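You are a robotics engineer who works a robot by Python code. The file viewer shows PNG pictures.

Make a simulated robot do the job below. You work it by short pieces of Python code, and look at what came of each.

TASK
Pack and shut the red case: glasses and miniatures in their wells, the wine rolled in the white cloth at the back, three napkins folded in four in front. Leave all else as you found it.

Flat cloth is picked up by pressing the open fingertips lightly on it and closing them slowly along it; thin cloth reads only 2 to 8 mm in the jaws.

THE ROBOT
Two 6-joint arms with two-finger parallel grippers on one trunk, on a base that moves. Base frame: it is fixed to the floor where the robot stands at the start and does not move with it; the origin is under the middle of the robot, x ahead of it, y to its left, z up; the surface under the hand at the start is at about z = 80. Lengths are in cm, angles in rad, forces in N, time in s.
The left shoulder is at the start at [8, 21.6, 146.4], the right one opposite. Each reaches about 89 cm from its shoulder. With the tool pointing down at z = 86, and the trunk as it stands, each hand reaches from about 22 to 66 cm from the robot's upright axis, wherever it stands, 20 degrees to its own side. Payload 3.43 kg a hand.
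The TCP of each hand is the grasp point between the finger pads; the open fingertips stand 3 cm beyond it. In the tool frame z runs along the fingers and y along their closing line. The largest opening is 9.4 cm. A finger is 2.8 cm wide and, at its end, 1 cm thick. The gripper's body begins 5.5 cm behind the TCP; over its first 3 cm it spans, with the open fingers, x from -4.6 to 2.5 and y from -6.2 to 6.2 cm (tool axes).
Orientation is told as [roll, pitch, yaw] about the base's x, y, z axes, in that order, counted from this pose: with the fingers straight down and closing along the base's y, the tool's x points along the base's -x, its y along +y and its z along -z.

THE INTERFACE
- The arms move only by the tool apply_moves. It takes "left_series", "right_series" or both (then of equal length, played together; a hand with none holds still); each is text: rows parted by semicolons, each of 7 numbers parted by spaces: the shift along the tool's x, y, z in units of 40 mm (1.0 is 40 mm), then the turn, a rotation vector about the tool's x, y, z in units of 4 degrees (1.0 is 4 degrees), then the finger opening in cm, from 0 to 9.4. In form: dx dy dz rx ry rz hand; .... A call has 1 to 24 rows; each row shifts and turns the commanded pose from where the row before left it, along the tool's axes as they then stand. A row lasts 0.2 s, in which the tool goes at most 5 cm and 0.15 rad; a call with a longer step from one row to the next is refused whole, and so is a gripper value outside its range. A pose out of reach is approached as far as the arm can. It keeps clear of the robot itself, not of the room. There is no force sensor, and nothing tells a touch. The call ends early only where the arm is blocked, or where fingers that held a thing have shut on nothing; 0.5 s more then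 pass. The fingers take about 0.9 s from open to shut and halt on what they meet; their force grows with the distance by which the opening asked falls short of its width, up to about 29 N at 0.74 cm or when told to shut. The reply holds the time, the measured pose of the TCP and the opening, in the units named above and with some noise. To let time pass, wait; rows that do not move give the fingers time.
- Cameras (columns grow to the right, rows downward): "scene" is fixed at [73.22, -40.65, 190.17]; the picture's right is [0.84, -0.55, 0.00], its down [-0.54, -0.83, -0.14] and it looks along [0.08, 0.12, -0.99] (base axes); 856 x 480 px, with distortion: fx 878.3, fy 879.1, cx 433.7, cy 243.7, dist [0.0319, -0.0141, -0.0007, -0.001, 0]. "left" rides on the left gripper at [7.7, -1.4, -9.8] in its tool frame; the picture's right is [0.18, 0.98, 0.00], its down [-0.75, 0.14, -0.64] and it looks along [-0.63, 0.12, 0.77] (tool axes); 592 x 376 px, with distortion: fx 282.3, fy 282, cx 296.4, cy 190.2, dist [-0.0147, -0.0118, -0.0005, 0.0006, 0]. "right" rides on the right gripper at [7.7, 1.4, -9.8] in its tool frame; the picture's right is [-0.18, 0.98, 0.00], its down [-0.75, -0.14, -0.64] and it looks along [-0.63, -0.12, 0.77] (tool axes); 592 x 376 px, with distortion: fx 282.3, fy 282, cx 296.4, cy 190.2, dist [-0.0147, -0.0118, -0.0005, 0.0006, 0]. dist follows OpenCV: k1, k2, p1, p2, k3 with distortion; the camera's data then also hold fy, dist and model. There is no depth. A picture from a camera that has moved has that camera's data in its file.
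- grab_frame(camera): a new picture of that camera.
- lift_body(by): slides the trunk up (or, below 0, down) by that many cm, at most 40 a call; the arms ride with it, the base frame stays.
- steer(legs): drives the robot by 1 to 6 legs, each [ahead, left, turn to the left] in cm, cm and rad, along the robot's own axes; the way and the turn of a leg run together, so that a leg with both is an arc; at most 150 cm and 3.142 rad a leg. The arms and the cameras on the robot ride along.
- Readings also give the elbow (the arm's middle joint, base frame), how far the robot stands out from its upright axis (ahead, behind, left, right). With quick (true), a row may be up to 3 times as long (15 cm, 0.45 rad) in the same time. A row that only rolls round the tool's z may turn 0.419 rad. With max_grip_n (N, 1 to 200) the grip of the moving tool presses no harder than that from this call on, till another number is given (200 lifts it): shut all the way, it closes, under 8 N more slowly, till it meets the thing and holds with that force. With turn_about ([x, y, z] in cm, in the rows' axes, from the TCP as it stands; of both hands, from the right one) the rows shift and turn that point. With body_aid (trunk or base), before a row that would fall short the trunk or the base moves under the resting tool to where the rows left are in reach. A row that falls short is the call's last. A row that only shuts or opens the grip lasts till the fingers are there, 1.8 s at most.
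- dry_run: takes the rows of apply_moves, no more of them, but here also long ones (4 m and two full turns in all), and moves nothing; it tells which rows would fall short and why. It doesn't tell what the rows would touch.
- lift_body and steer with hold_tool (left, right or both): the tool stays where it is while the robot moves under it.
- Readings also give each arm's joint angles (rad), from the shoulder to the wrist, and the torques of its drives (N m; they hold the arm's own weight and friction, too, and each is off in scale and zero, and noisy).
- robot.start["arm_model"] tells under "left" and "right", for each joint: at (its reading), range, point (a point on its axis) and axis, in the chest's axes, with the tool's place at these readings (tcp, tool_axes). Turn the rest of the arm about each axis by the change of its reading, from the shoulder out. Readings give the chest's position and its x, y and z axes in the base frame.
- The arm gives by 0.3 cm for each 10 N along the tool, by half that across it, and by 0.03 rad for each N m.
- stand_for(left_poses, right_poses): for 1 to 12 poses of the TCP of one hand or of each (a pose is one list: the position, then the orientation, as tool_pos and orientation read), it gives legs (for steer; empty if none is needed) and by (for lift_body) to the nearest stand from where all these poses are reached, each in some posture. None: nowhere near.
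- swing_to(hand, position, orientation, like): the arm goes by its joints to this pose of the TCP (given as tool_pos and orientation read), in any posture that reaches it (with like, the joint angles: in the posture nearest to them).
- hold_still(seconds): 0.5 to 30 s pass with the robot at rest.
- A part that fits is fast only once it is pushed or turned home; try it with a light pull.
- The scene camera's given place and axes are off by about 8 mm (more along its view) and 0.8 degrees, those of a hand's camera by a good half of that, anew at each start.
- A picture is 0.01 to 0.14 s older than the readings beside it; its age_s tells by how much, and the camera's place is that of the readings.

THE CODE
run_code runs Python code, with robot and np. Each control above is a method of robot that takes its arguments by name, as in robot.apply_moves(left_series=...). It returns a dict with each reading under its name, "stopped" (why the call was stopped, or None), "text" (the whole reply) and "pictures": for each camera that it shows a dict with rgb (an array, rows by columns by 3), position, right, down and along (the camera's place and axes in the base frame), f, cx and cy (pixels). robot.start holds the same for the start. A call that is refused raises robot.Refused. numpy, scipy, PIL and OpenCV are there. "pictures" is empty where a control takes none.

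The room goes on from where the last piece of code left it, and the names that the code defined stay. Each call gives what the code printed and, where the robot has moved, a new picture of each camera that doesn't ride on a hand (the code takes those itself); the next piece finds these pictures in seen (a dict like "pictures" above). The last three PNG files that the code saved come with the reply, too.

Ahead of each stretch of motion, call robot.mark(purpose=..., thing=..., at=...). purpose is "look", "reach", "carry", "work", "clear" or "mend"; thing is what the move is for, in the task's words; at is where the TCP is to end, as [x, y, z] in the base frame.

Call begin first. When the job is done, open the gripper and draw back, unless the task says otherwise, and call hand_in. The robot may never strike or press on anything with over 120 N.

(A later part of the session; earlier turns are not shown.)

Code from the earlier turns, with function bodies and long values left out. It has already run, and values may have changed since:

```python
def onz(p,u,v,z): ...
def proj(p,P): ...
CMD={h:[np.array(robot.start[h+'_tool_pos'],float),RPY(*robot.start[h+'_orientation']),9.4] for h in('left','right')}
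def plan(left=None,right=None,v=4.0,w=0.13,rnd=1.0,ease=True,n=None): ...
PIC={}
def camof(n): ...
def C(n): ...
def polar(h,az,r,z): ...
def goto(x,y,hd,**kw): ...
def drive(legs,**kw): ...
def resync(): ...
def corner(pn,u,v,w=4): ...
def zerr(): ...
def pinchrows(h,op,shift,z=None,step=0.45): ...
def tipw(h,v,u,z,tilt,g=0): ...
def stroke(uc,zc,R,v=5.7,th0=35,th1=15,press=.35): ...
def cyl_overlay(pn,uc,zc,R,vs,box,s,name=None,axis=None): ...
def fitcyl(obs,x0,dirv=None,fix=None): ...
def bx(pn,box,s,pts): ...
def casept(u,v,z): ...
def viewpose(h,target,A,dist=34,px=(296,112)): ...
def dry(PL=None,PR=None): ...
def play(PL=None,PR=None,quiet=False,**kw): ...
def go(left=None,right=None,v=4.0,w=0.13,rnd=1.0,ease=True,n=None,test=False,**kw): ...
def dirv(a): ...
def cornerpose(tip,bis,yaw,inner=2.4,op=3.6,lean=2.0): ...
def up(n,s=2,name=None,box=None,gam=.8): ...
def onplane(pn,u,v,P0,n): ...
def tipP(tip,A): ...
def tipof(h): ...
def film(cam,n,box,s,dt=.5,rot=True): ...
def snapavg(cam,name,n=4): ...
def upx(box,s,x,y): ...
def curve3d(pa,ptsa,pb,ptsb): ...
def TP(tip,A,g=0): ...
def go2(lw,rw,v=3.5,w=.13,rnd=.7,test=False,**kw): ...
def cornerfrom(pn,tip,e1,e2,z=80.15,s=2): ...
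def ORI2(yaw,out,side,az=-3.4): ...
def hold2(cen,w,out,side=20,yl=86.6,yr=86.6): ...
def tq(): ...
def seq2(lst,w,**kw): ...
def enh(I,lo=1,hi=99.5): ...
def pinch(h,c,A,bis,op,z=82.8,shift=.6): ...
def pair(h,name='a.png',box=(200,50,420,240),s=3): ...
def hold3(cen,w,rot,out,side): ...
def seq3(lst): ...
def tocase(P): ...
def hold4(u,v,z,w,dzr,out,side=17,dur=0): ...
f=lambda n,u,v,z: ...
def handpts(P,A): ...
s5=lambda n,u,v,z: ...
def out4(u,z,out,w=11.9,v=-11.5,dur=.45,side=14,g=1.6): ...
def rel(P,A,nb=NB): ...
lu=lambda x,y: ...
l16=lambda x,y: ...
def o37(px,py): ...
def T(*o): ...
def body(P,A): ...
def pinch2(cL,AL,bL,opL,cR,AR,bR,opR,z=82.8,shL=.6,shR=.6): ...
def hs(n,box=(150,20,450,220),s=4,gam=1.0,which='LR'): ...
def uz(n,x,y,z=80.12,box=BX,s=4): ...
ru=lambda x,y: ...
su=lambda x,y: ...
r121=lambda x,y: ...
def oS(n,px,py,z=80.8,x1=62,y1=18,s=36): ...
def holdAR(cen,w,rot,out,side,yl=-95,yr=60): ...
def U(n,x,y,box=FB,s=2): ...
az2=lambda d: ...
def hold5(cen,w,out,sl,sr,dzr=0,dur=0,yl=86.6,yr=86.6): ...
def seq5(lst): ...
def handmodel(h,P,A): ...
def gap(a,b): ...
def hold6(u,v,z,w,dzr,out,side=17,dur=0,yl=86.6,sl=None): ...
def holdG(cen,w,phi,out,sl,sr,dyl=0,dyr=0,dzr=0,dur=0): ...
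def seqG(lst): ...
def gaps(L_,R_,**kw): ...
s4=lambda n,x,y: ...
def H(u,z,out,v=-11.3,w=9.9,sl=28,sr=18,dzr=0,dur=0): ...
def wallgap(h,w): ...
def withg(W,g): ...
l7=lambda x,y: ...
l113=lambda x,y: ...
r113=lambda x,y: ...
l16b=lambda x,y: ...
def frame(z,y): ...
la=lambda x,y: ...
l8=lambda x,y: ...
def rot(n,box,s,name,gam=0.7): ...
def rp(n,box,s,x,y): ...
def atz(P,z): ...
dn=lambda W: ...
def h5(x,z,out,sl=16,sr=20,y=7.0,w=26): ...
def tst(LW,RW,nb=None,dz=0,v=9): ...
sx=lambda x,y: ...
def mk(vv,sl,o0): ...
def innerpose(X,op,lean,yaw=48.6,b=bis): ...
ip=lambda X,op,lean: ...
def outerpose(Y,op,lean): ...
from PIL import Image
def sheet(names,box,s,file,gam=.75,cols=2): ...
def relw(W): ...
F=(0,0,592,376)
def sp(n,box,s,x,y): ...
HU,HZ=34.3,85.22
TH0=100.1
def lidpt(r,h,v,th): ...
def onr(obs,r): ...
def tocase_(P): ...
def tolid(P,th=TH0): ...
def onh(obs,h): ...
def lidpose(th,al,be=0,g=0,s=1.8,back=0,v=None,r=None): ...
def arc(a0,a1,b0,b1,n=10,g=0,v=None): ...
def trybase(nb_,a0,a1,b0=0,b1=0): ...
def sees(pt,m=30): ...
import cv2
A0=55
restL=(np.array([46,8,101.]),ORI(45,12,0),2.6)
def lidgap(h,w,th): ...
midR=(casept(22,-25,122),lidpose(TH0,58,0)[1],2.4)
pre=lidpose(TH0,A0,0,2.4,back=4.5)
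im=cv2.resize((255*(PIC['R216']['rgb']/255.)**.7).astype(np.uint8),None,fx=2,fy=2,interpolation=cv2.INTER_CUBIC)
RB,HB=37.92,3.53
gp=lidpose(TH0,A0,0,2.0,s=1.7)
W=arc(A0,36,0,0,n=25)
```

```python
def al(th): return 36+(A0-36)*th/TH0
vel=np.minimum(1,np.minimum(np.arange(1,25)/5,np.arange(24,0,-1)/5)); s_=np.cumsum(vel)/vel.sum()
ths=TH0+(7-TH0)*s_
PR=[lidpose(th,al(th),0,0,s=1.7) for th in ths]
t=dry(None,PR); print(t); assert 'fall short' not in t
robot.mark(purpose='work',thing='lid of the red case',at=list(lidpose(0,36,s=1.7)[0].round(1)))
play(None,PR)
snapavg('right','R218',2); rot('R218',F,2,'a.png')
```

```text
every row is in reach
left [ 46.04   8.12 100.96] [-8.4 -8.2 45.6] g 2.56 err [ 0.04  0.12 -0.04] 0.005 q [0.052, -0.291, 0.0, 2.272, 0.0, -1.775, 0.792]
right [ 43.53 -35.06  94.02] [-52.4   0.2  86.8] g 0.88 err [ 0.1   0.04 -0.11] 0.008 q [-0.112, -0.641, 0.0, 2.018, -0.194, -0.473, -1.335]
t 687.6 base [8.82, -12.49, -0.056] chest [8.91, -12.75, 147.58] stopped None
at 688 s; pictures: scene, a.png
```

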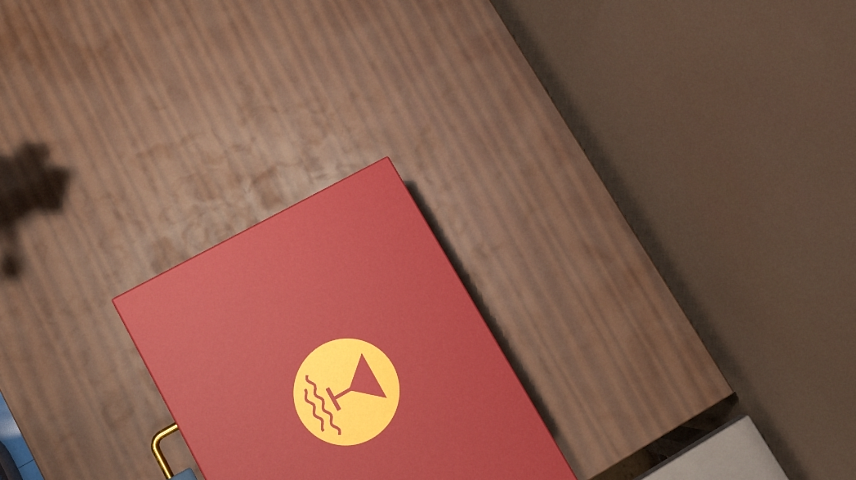

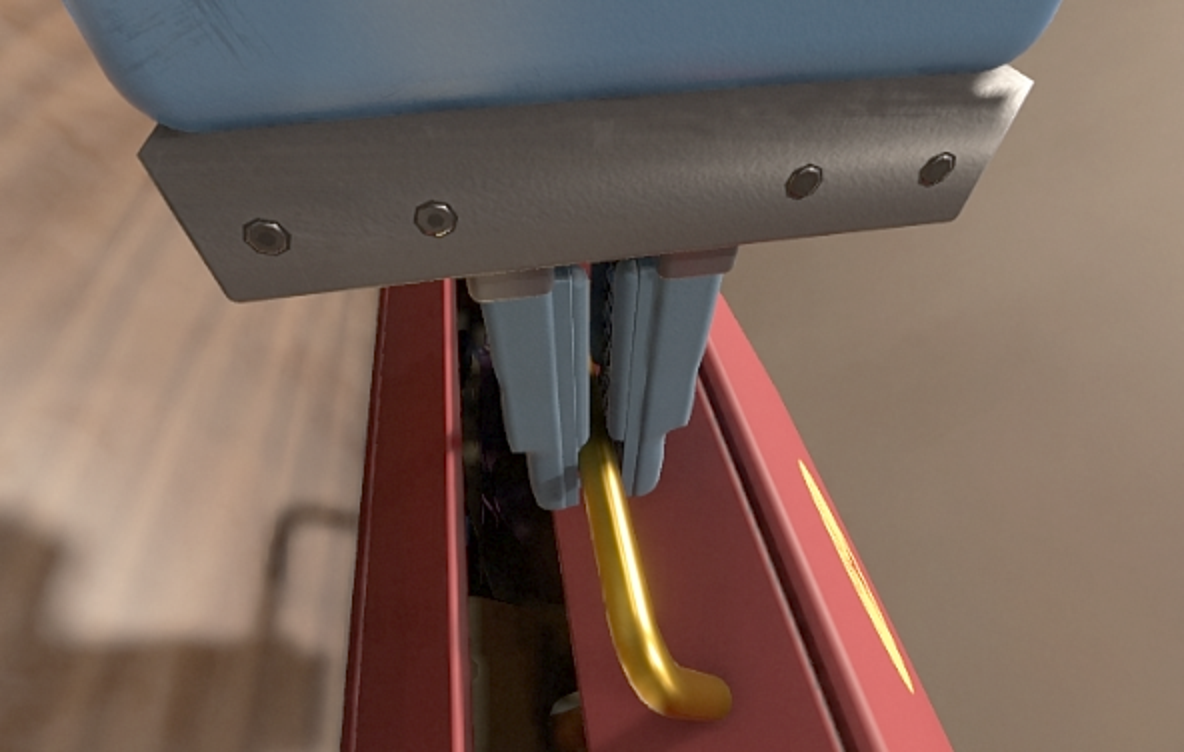

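```python
PR=[lidpose(th,al(max(th,0)),0,0,s=1.7) for th in(6,4.4,2.8,1.6,.7,.15,-.15)]
t=dry(None,PR); assert 'fall short' not in t
play(None,PR)
snapavg('right','R219',3); rot('R219',F,2,'a.png')
```

```text
left [ 45.98   8.16 100.99] [-8.4 -8.3 45.6] g 2.56 err [-0.02  0.16 -0.01] 0.003 q [0.052, -0.291, 0.0, 2.272, 0.0, -1.773, 0.792]
right [ 42.86 -35.02  89.7 ] [-54.1   0.1  87. ] g 0.88 err [0.17 0.03 0.29] 0.008 q [-0.112, -0.616, 0.0, 1.843, -0.298, -0.298, -1.223]
t 689.1 base [8.82, -12.49, -0.056] chest [8.82, -12.7, 147.6] stopped None
at 689 s; pictures: scene, a.png
```

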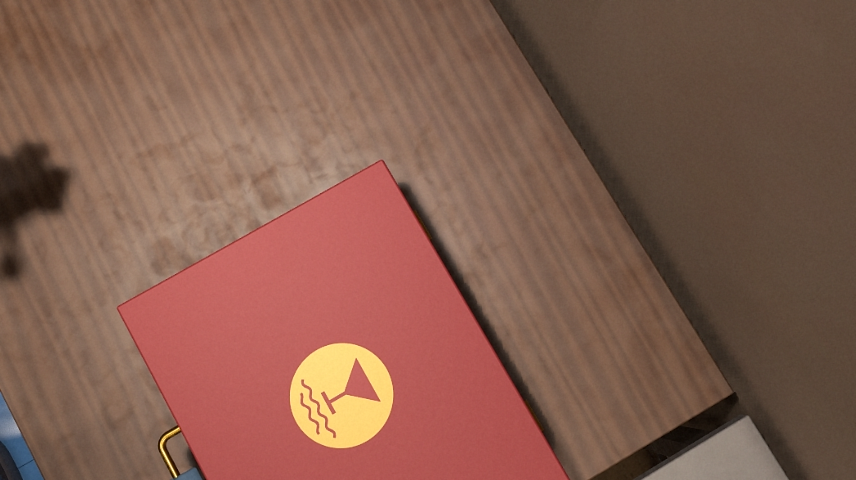

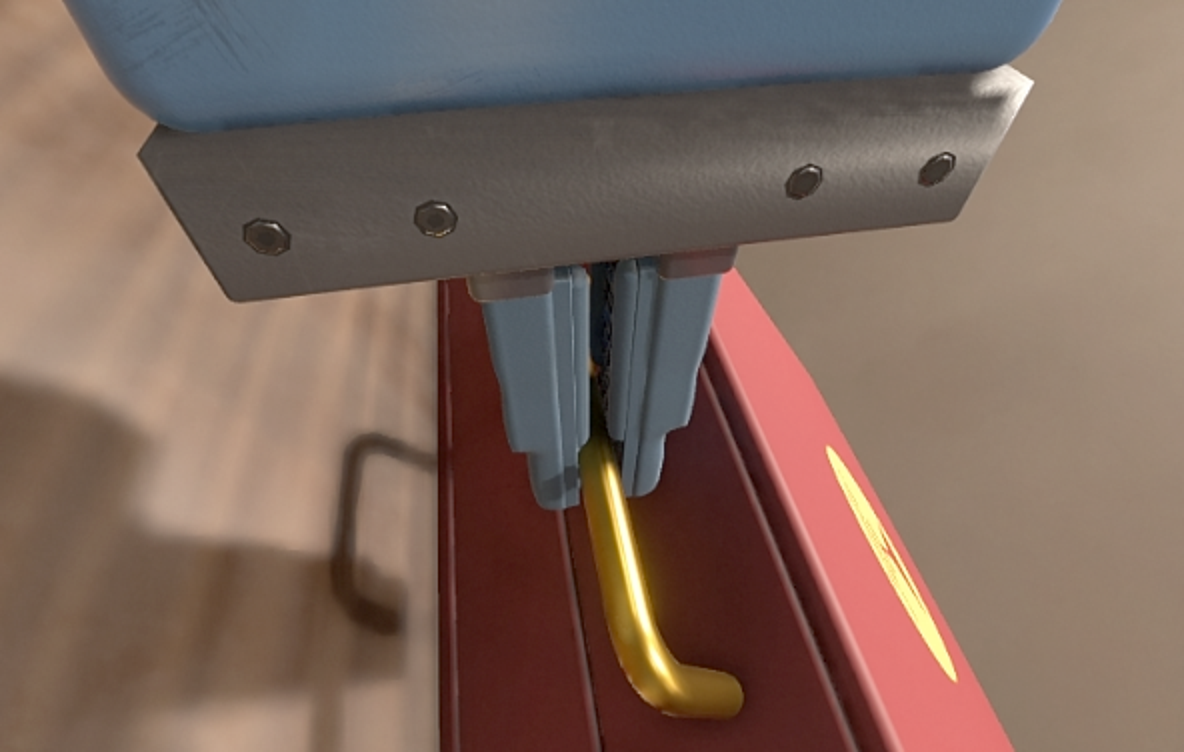

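```python
P,A,_=CMD['right']
w1=lidpose(0,36,0,2.3,s=1.7); w2=lidpose(0,38,0,2.3,s=1.7,back=3.5)
ok=None
for endP,al_ in(([39,-38,104.],52),([40,-39,105.],58),([41,-40,106.],60)):
    w3=(np.array(endP),lidpose(0,al_)[1],5.0)
    PL,PR=plan(None,[w2,w3],3.2); t=dry(None,[w1]+PR); print(endP,t[:160])
    if 'fall short' not in t: ok=w3; break
assert ok is not None
robot.mark(purpose='clear',thing='lid of the red case',at=[float(x) for x in ok[0]])
play(None,[w1],quiet=True,max_grip_n=200)
go(right=[w2,ok],v=3.2)
snapavg('right','R220',3); snapavg('left','L220',3); snapavg('scene','S220',3); rot('R220',F,2,'a.png'); rot('L220',F,2,'b.png')
```

```text
[39, -38, 104.0] every row is in reach
left [ 45.97   8.13 100.99] [-8.4 -8.3 45.6] g 2.56 err [-0.03  0.13 -0.01] 0.003 q [0.052, -0.291, 0.0, 2.272, 0.0, -1.775, 0.792]
right [ 39.08 -37.93 104.07] [-38.1   0.2  86.8] g 5.08 err [0.08 0.07 0.07] 0.006 q [0.159, -0.705, 0.0, 2.475, 0.108, -1.114, -1.749]
t 692.5 base [8.81, -12.49, -0.056] chest [8.81, -12.75, 147.58] stopped None
at 693 s; pictures: scene, a.png, b.png
```

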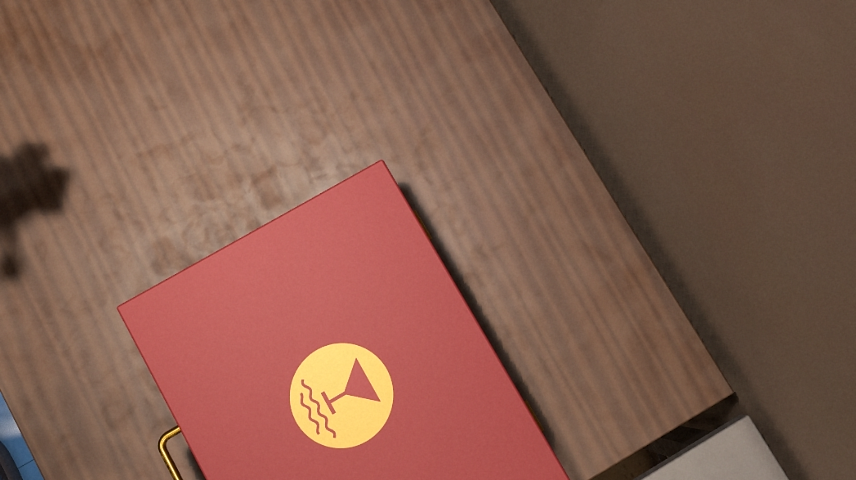

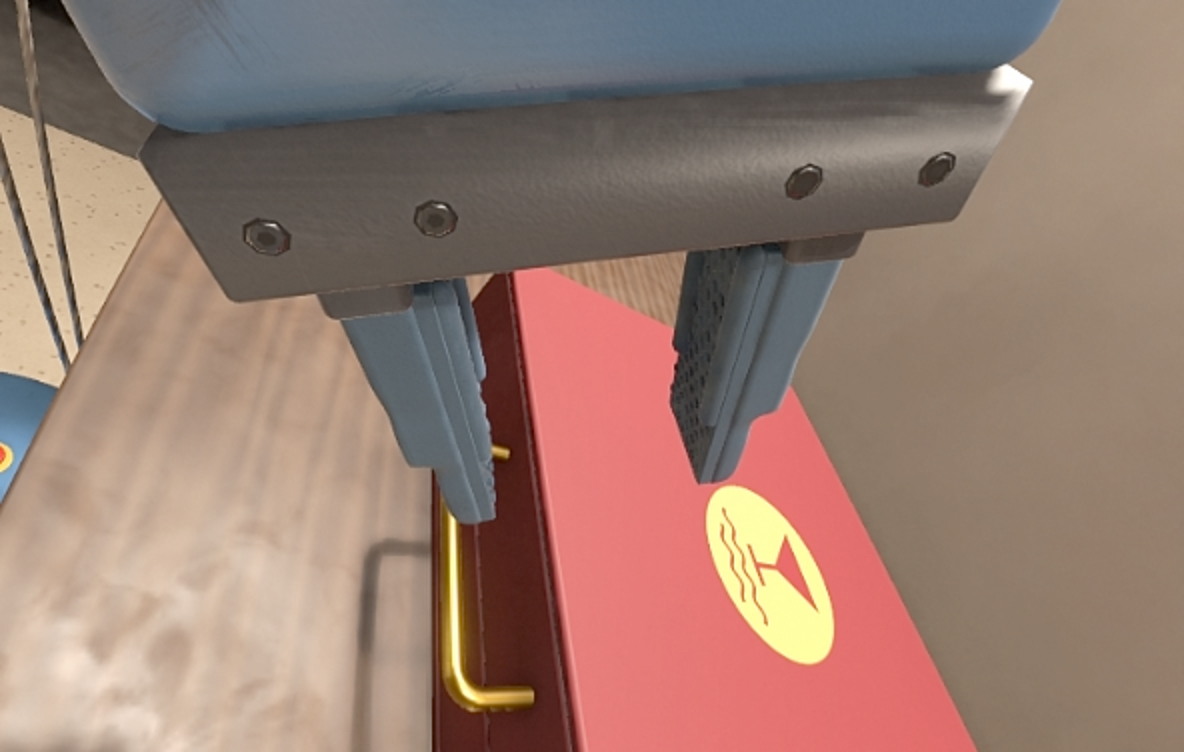

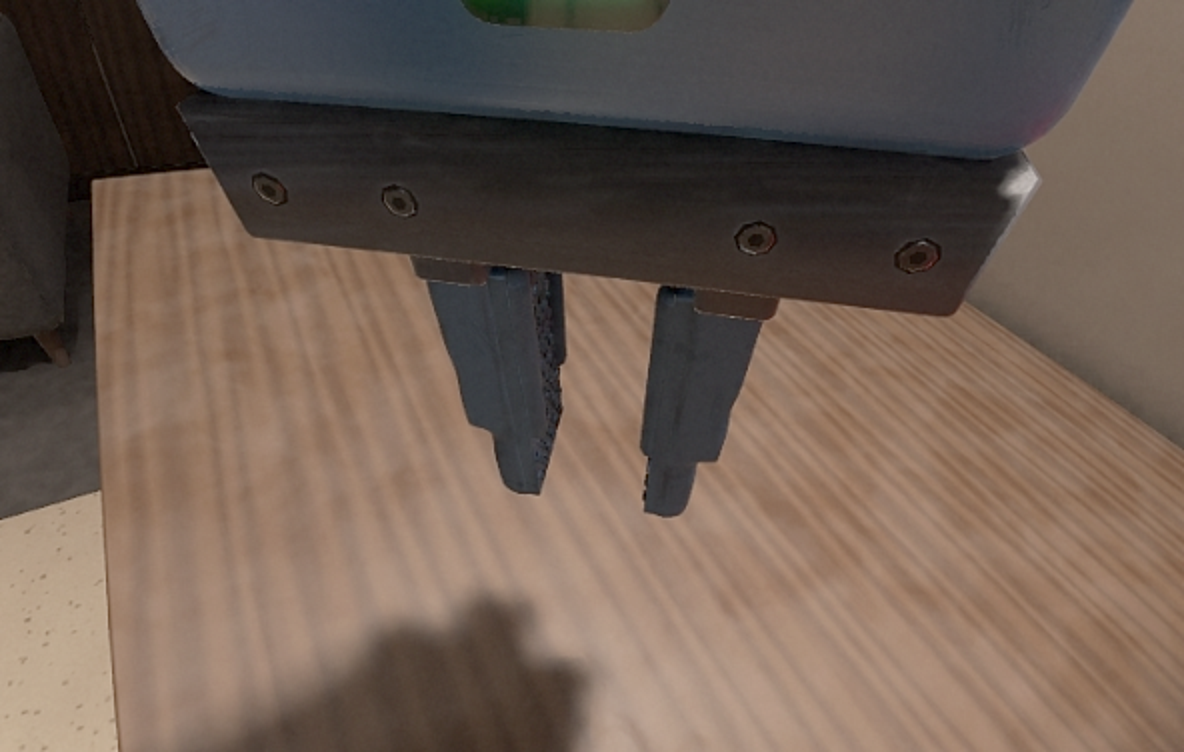

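```python
for px in((117,307),(383,159.5)): print(tocase_(onz(C('S220'),*px,HZ+6.5)).round(2))
print(tolid(T((C('S220'),117,307),rp('R220',F,2,511,271)),0).round(2))
rot('R220',(200,230,320,376),7,'a.png',gam=.55)
```

```text
[ 0.23 -0.12 91.72]
[34.04 -0.23 91.72]
[ 48.99 -14.6   90.65] [0.53, 0.53]
[33.92  5.43 -0.21]
at 693 s; pictures: a.png
```

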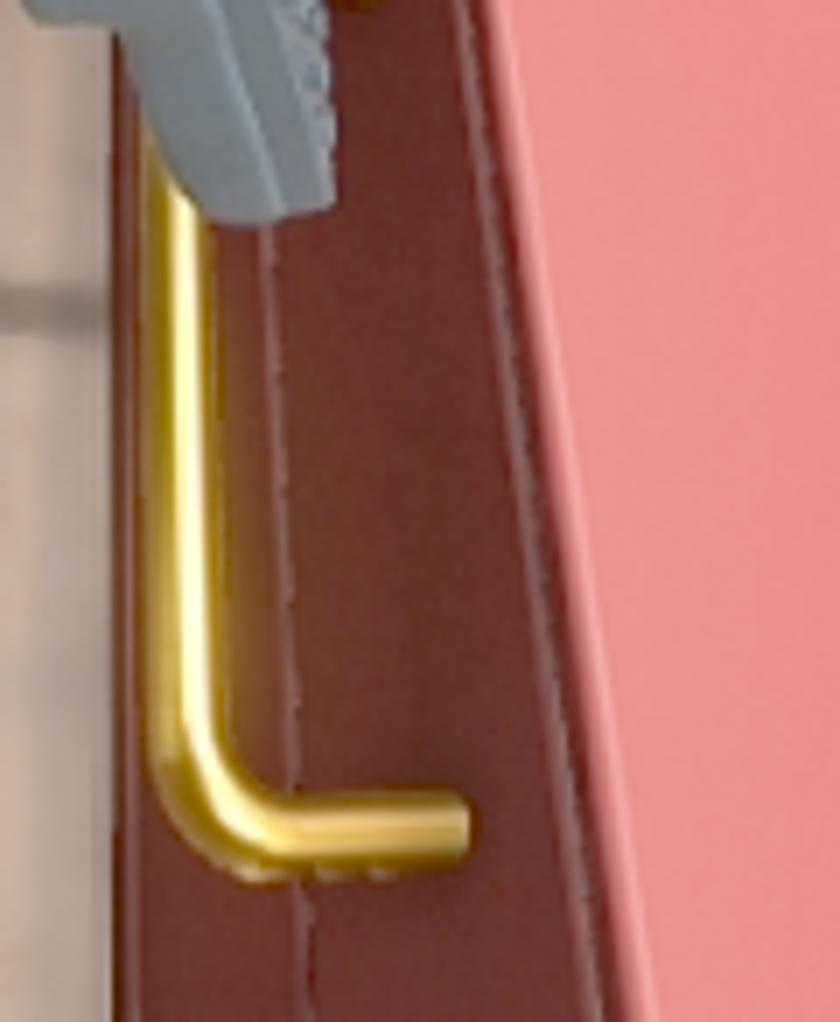

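Request:
hand_in()

```text
Handed in.
```

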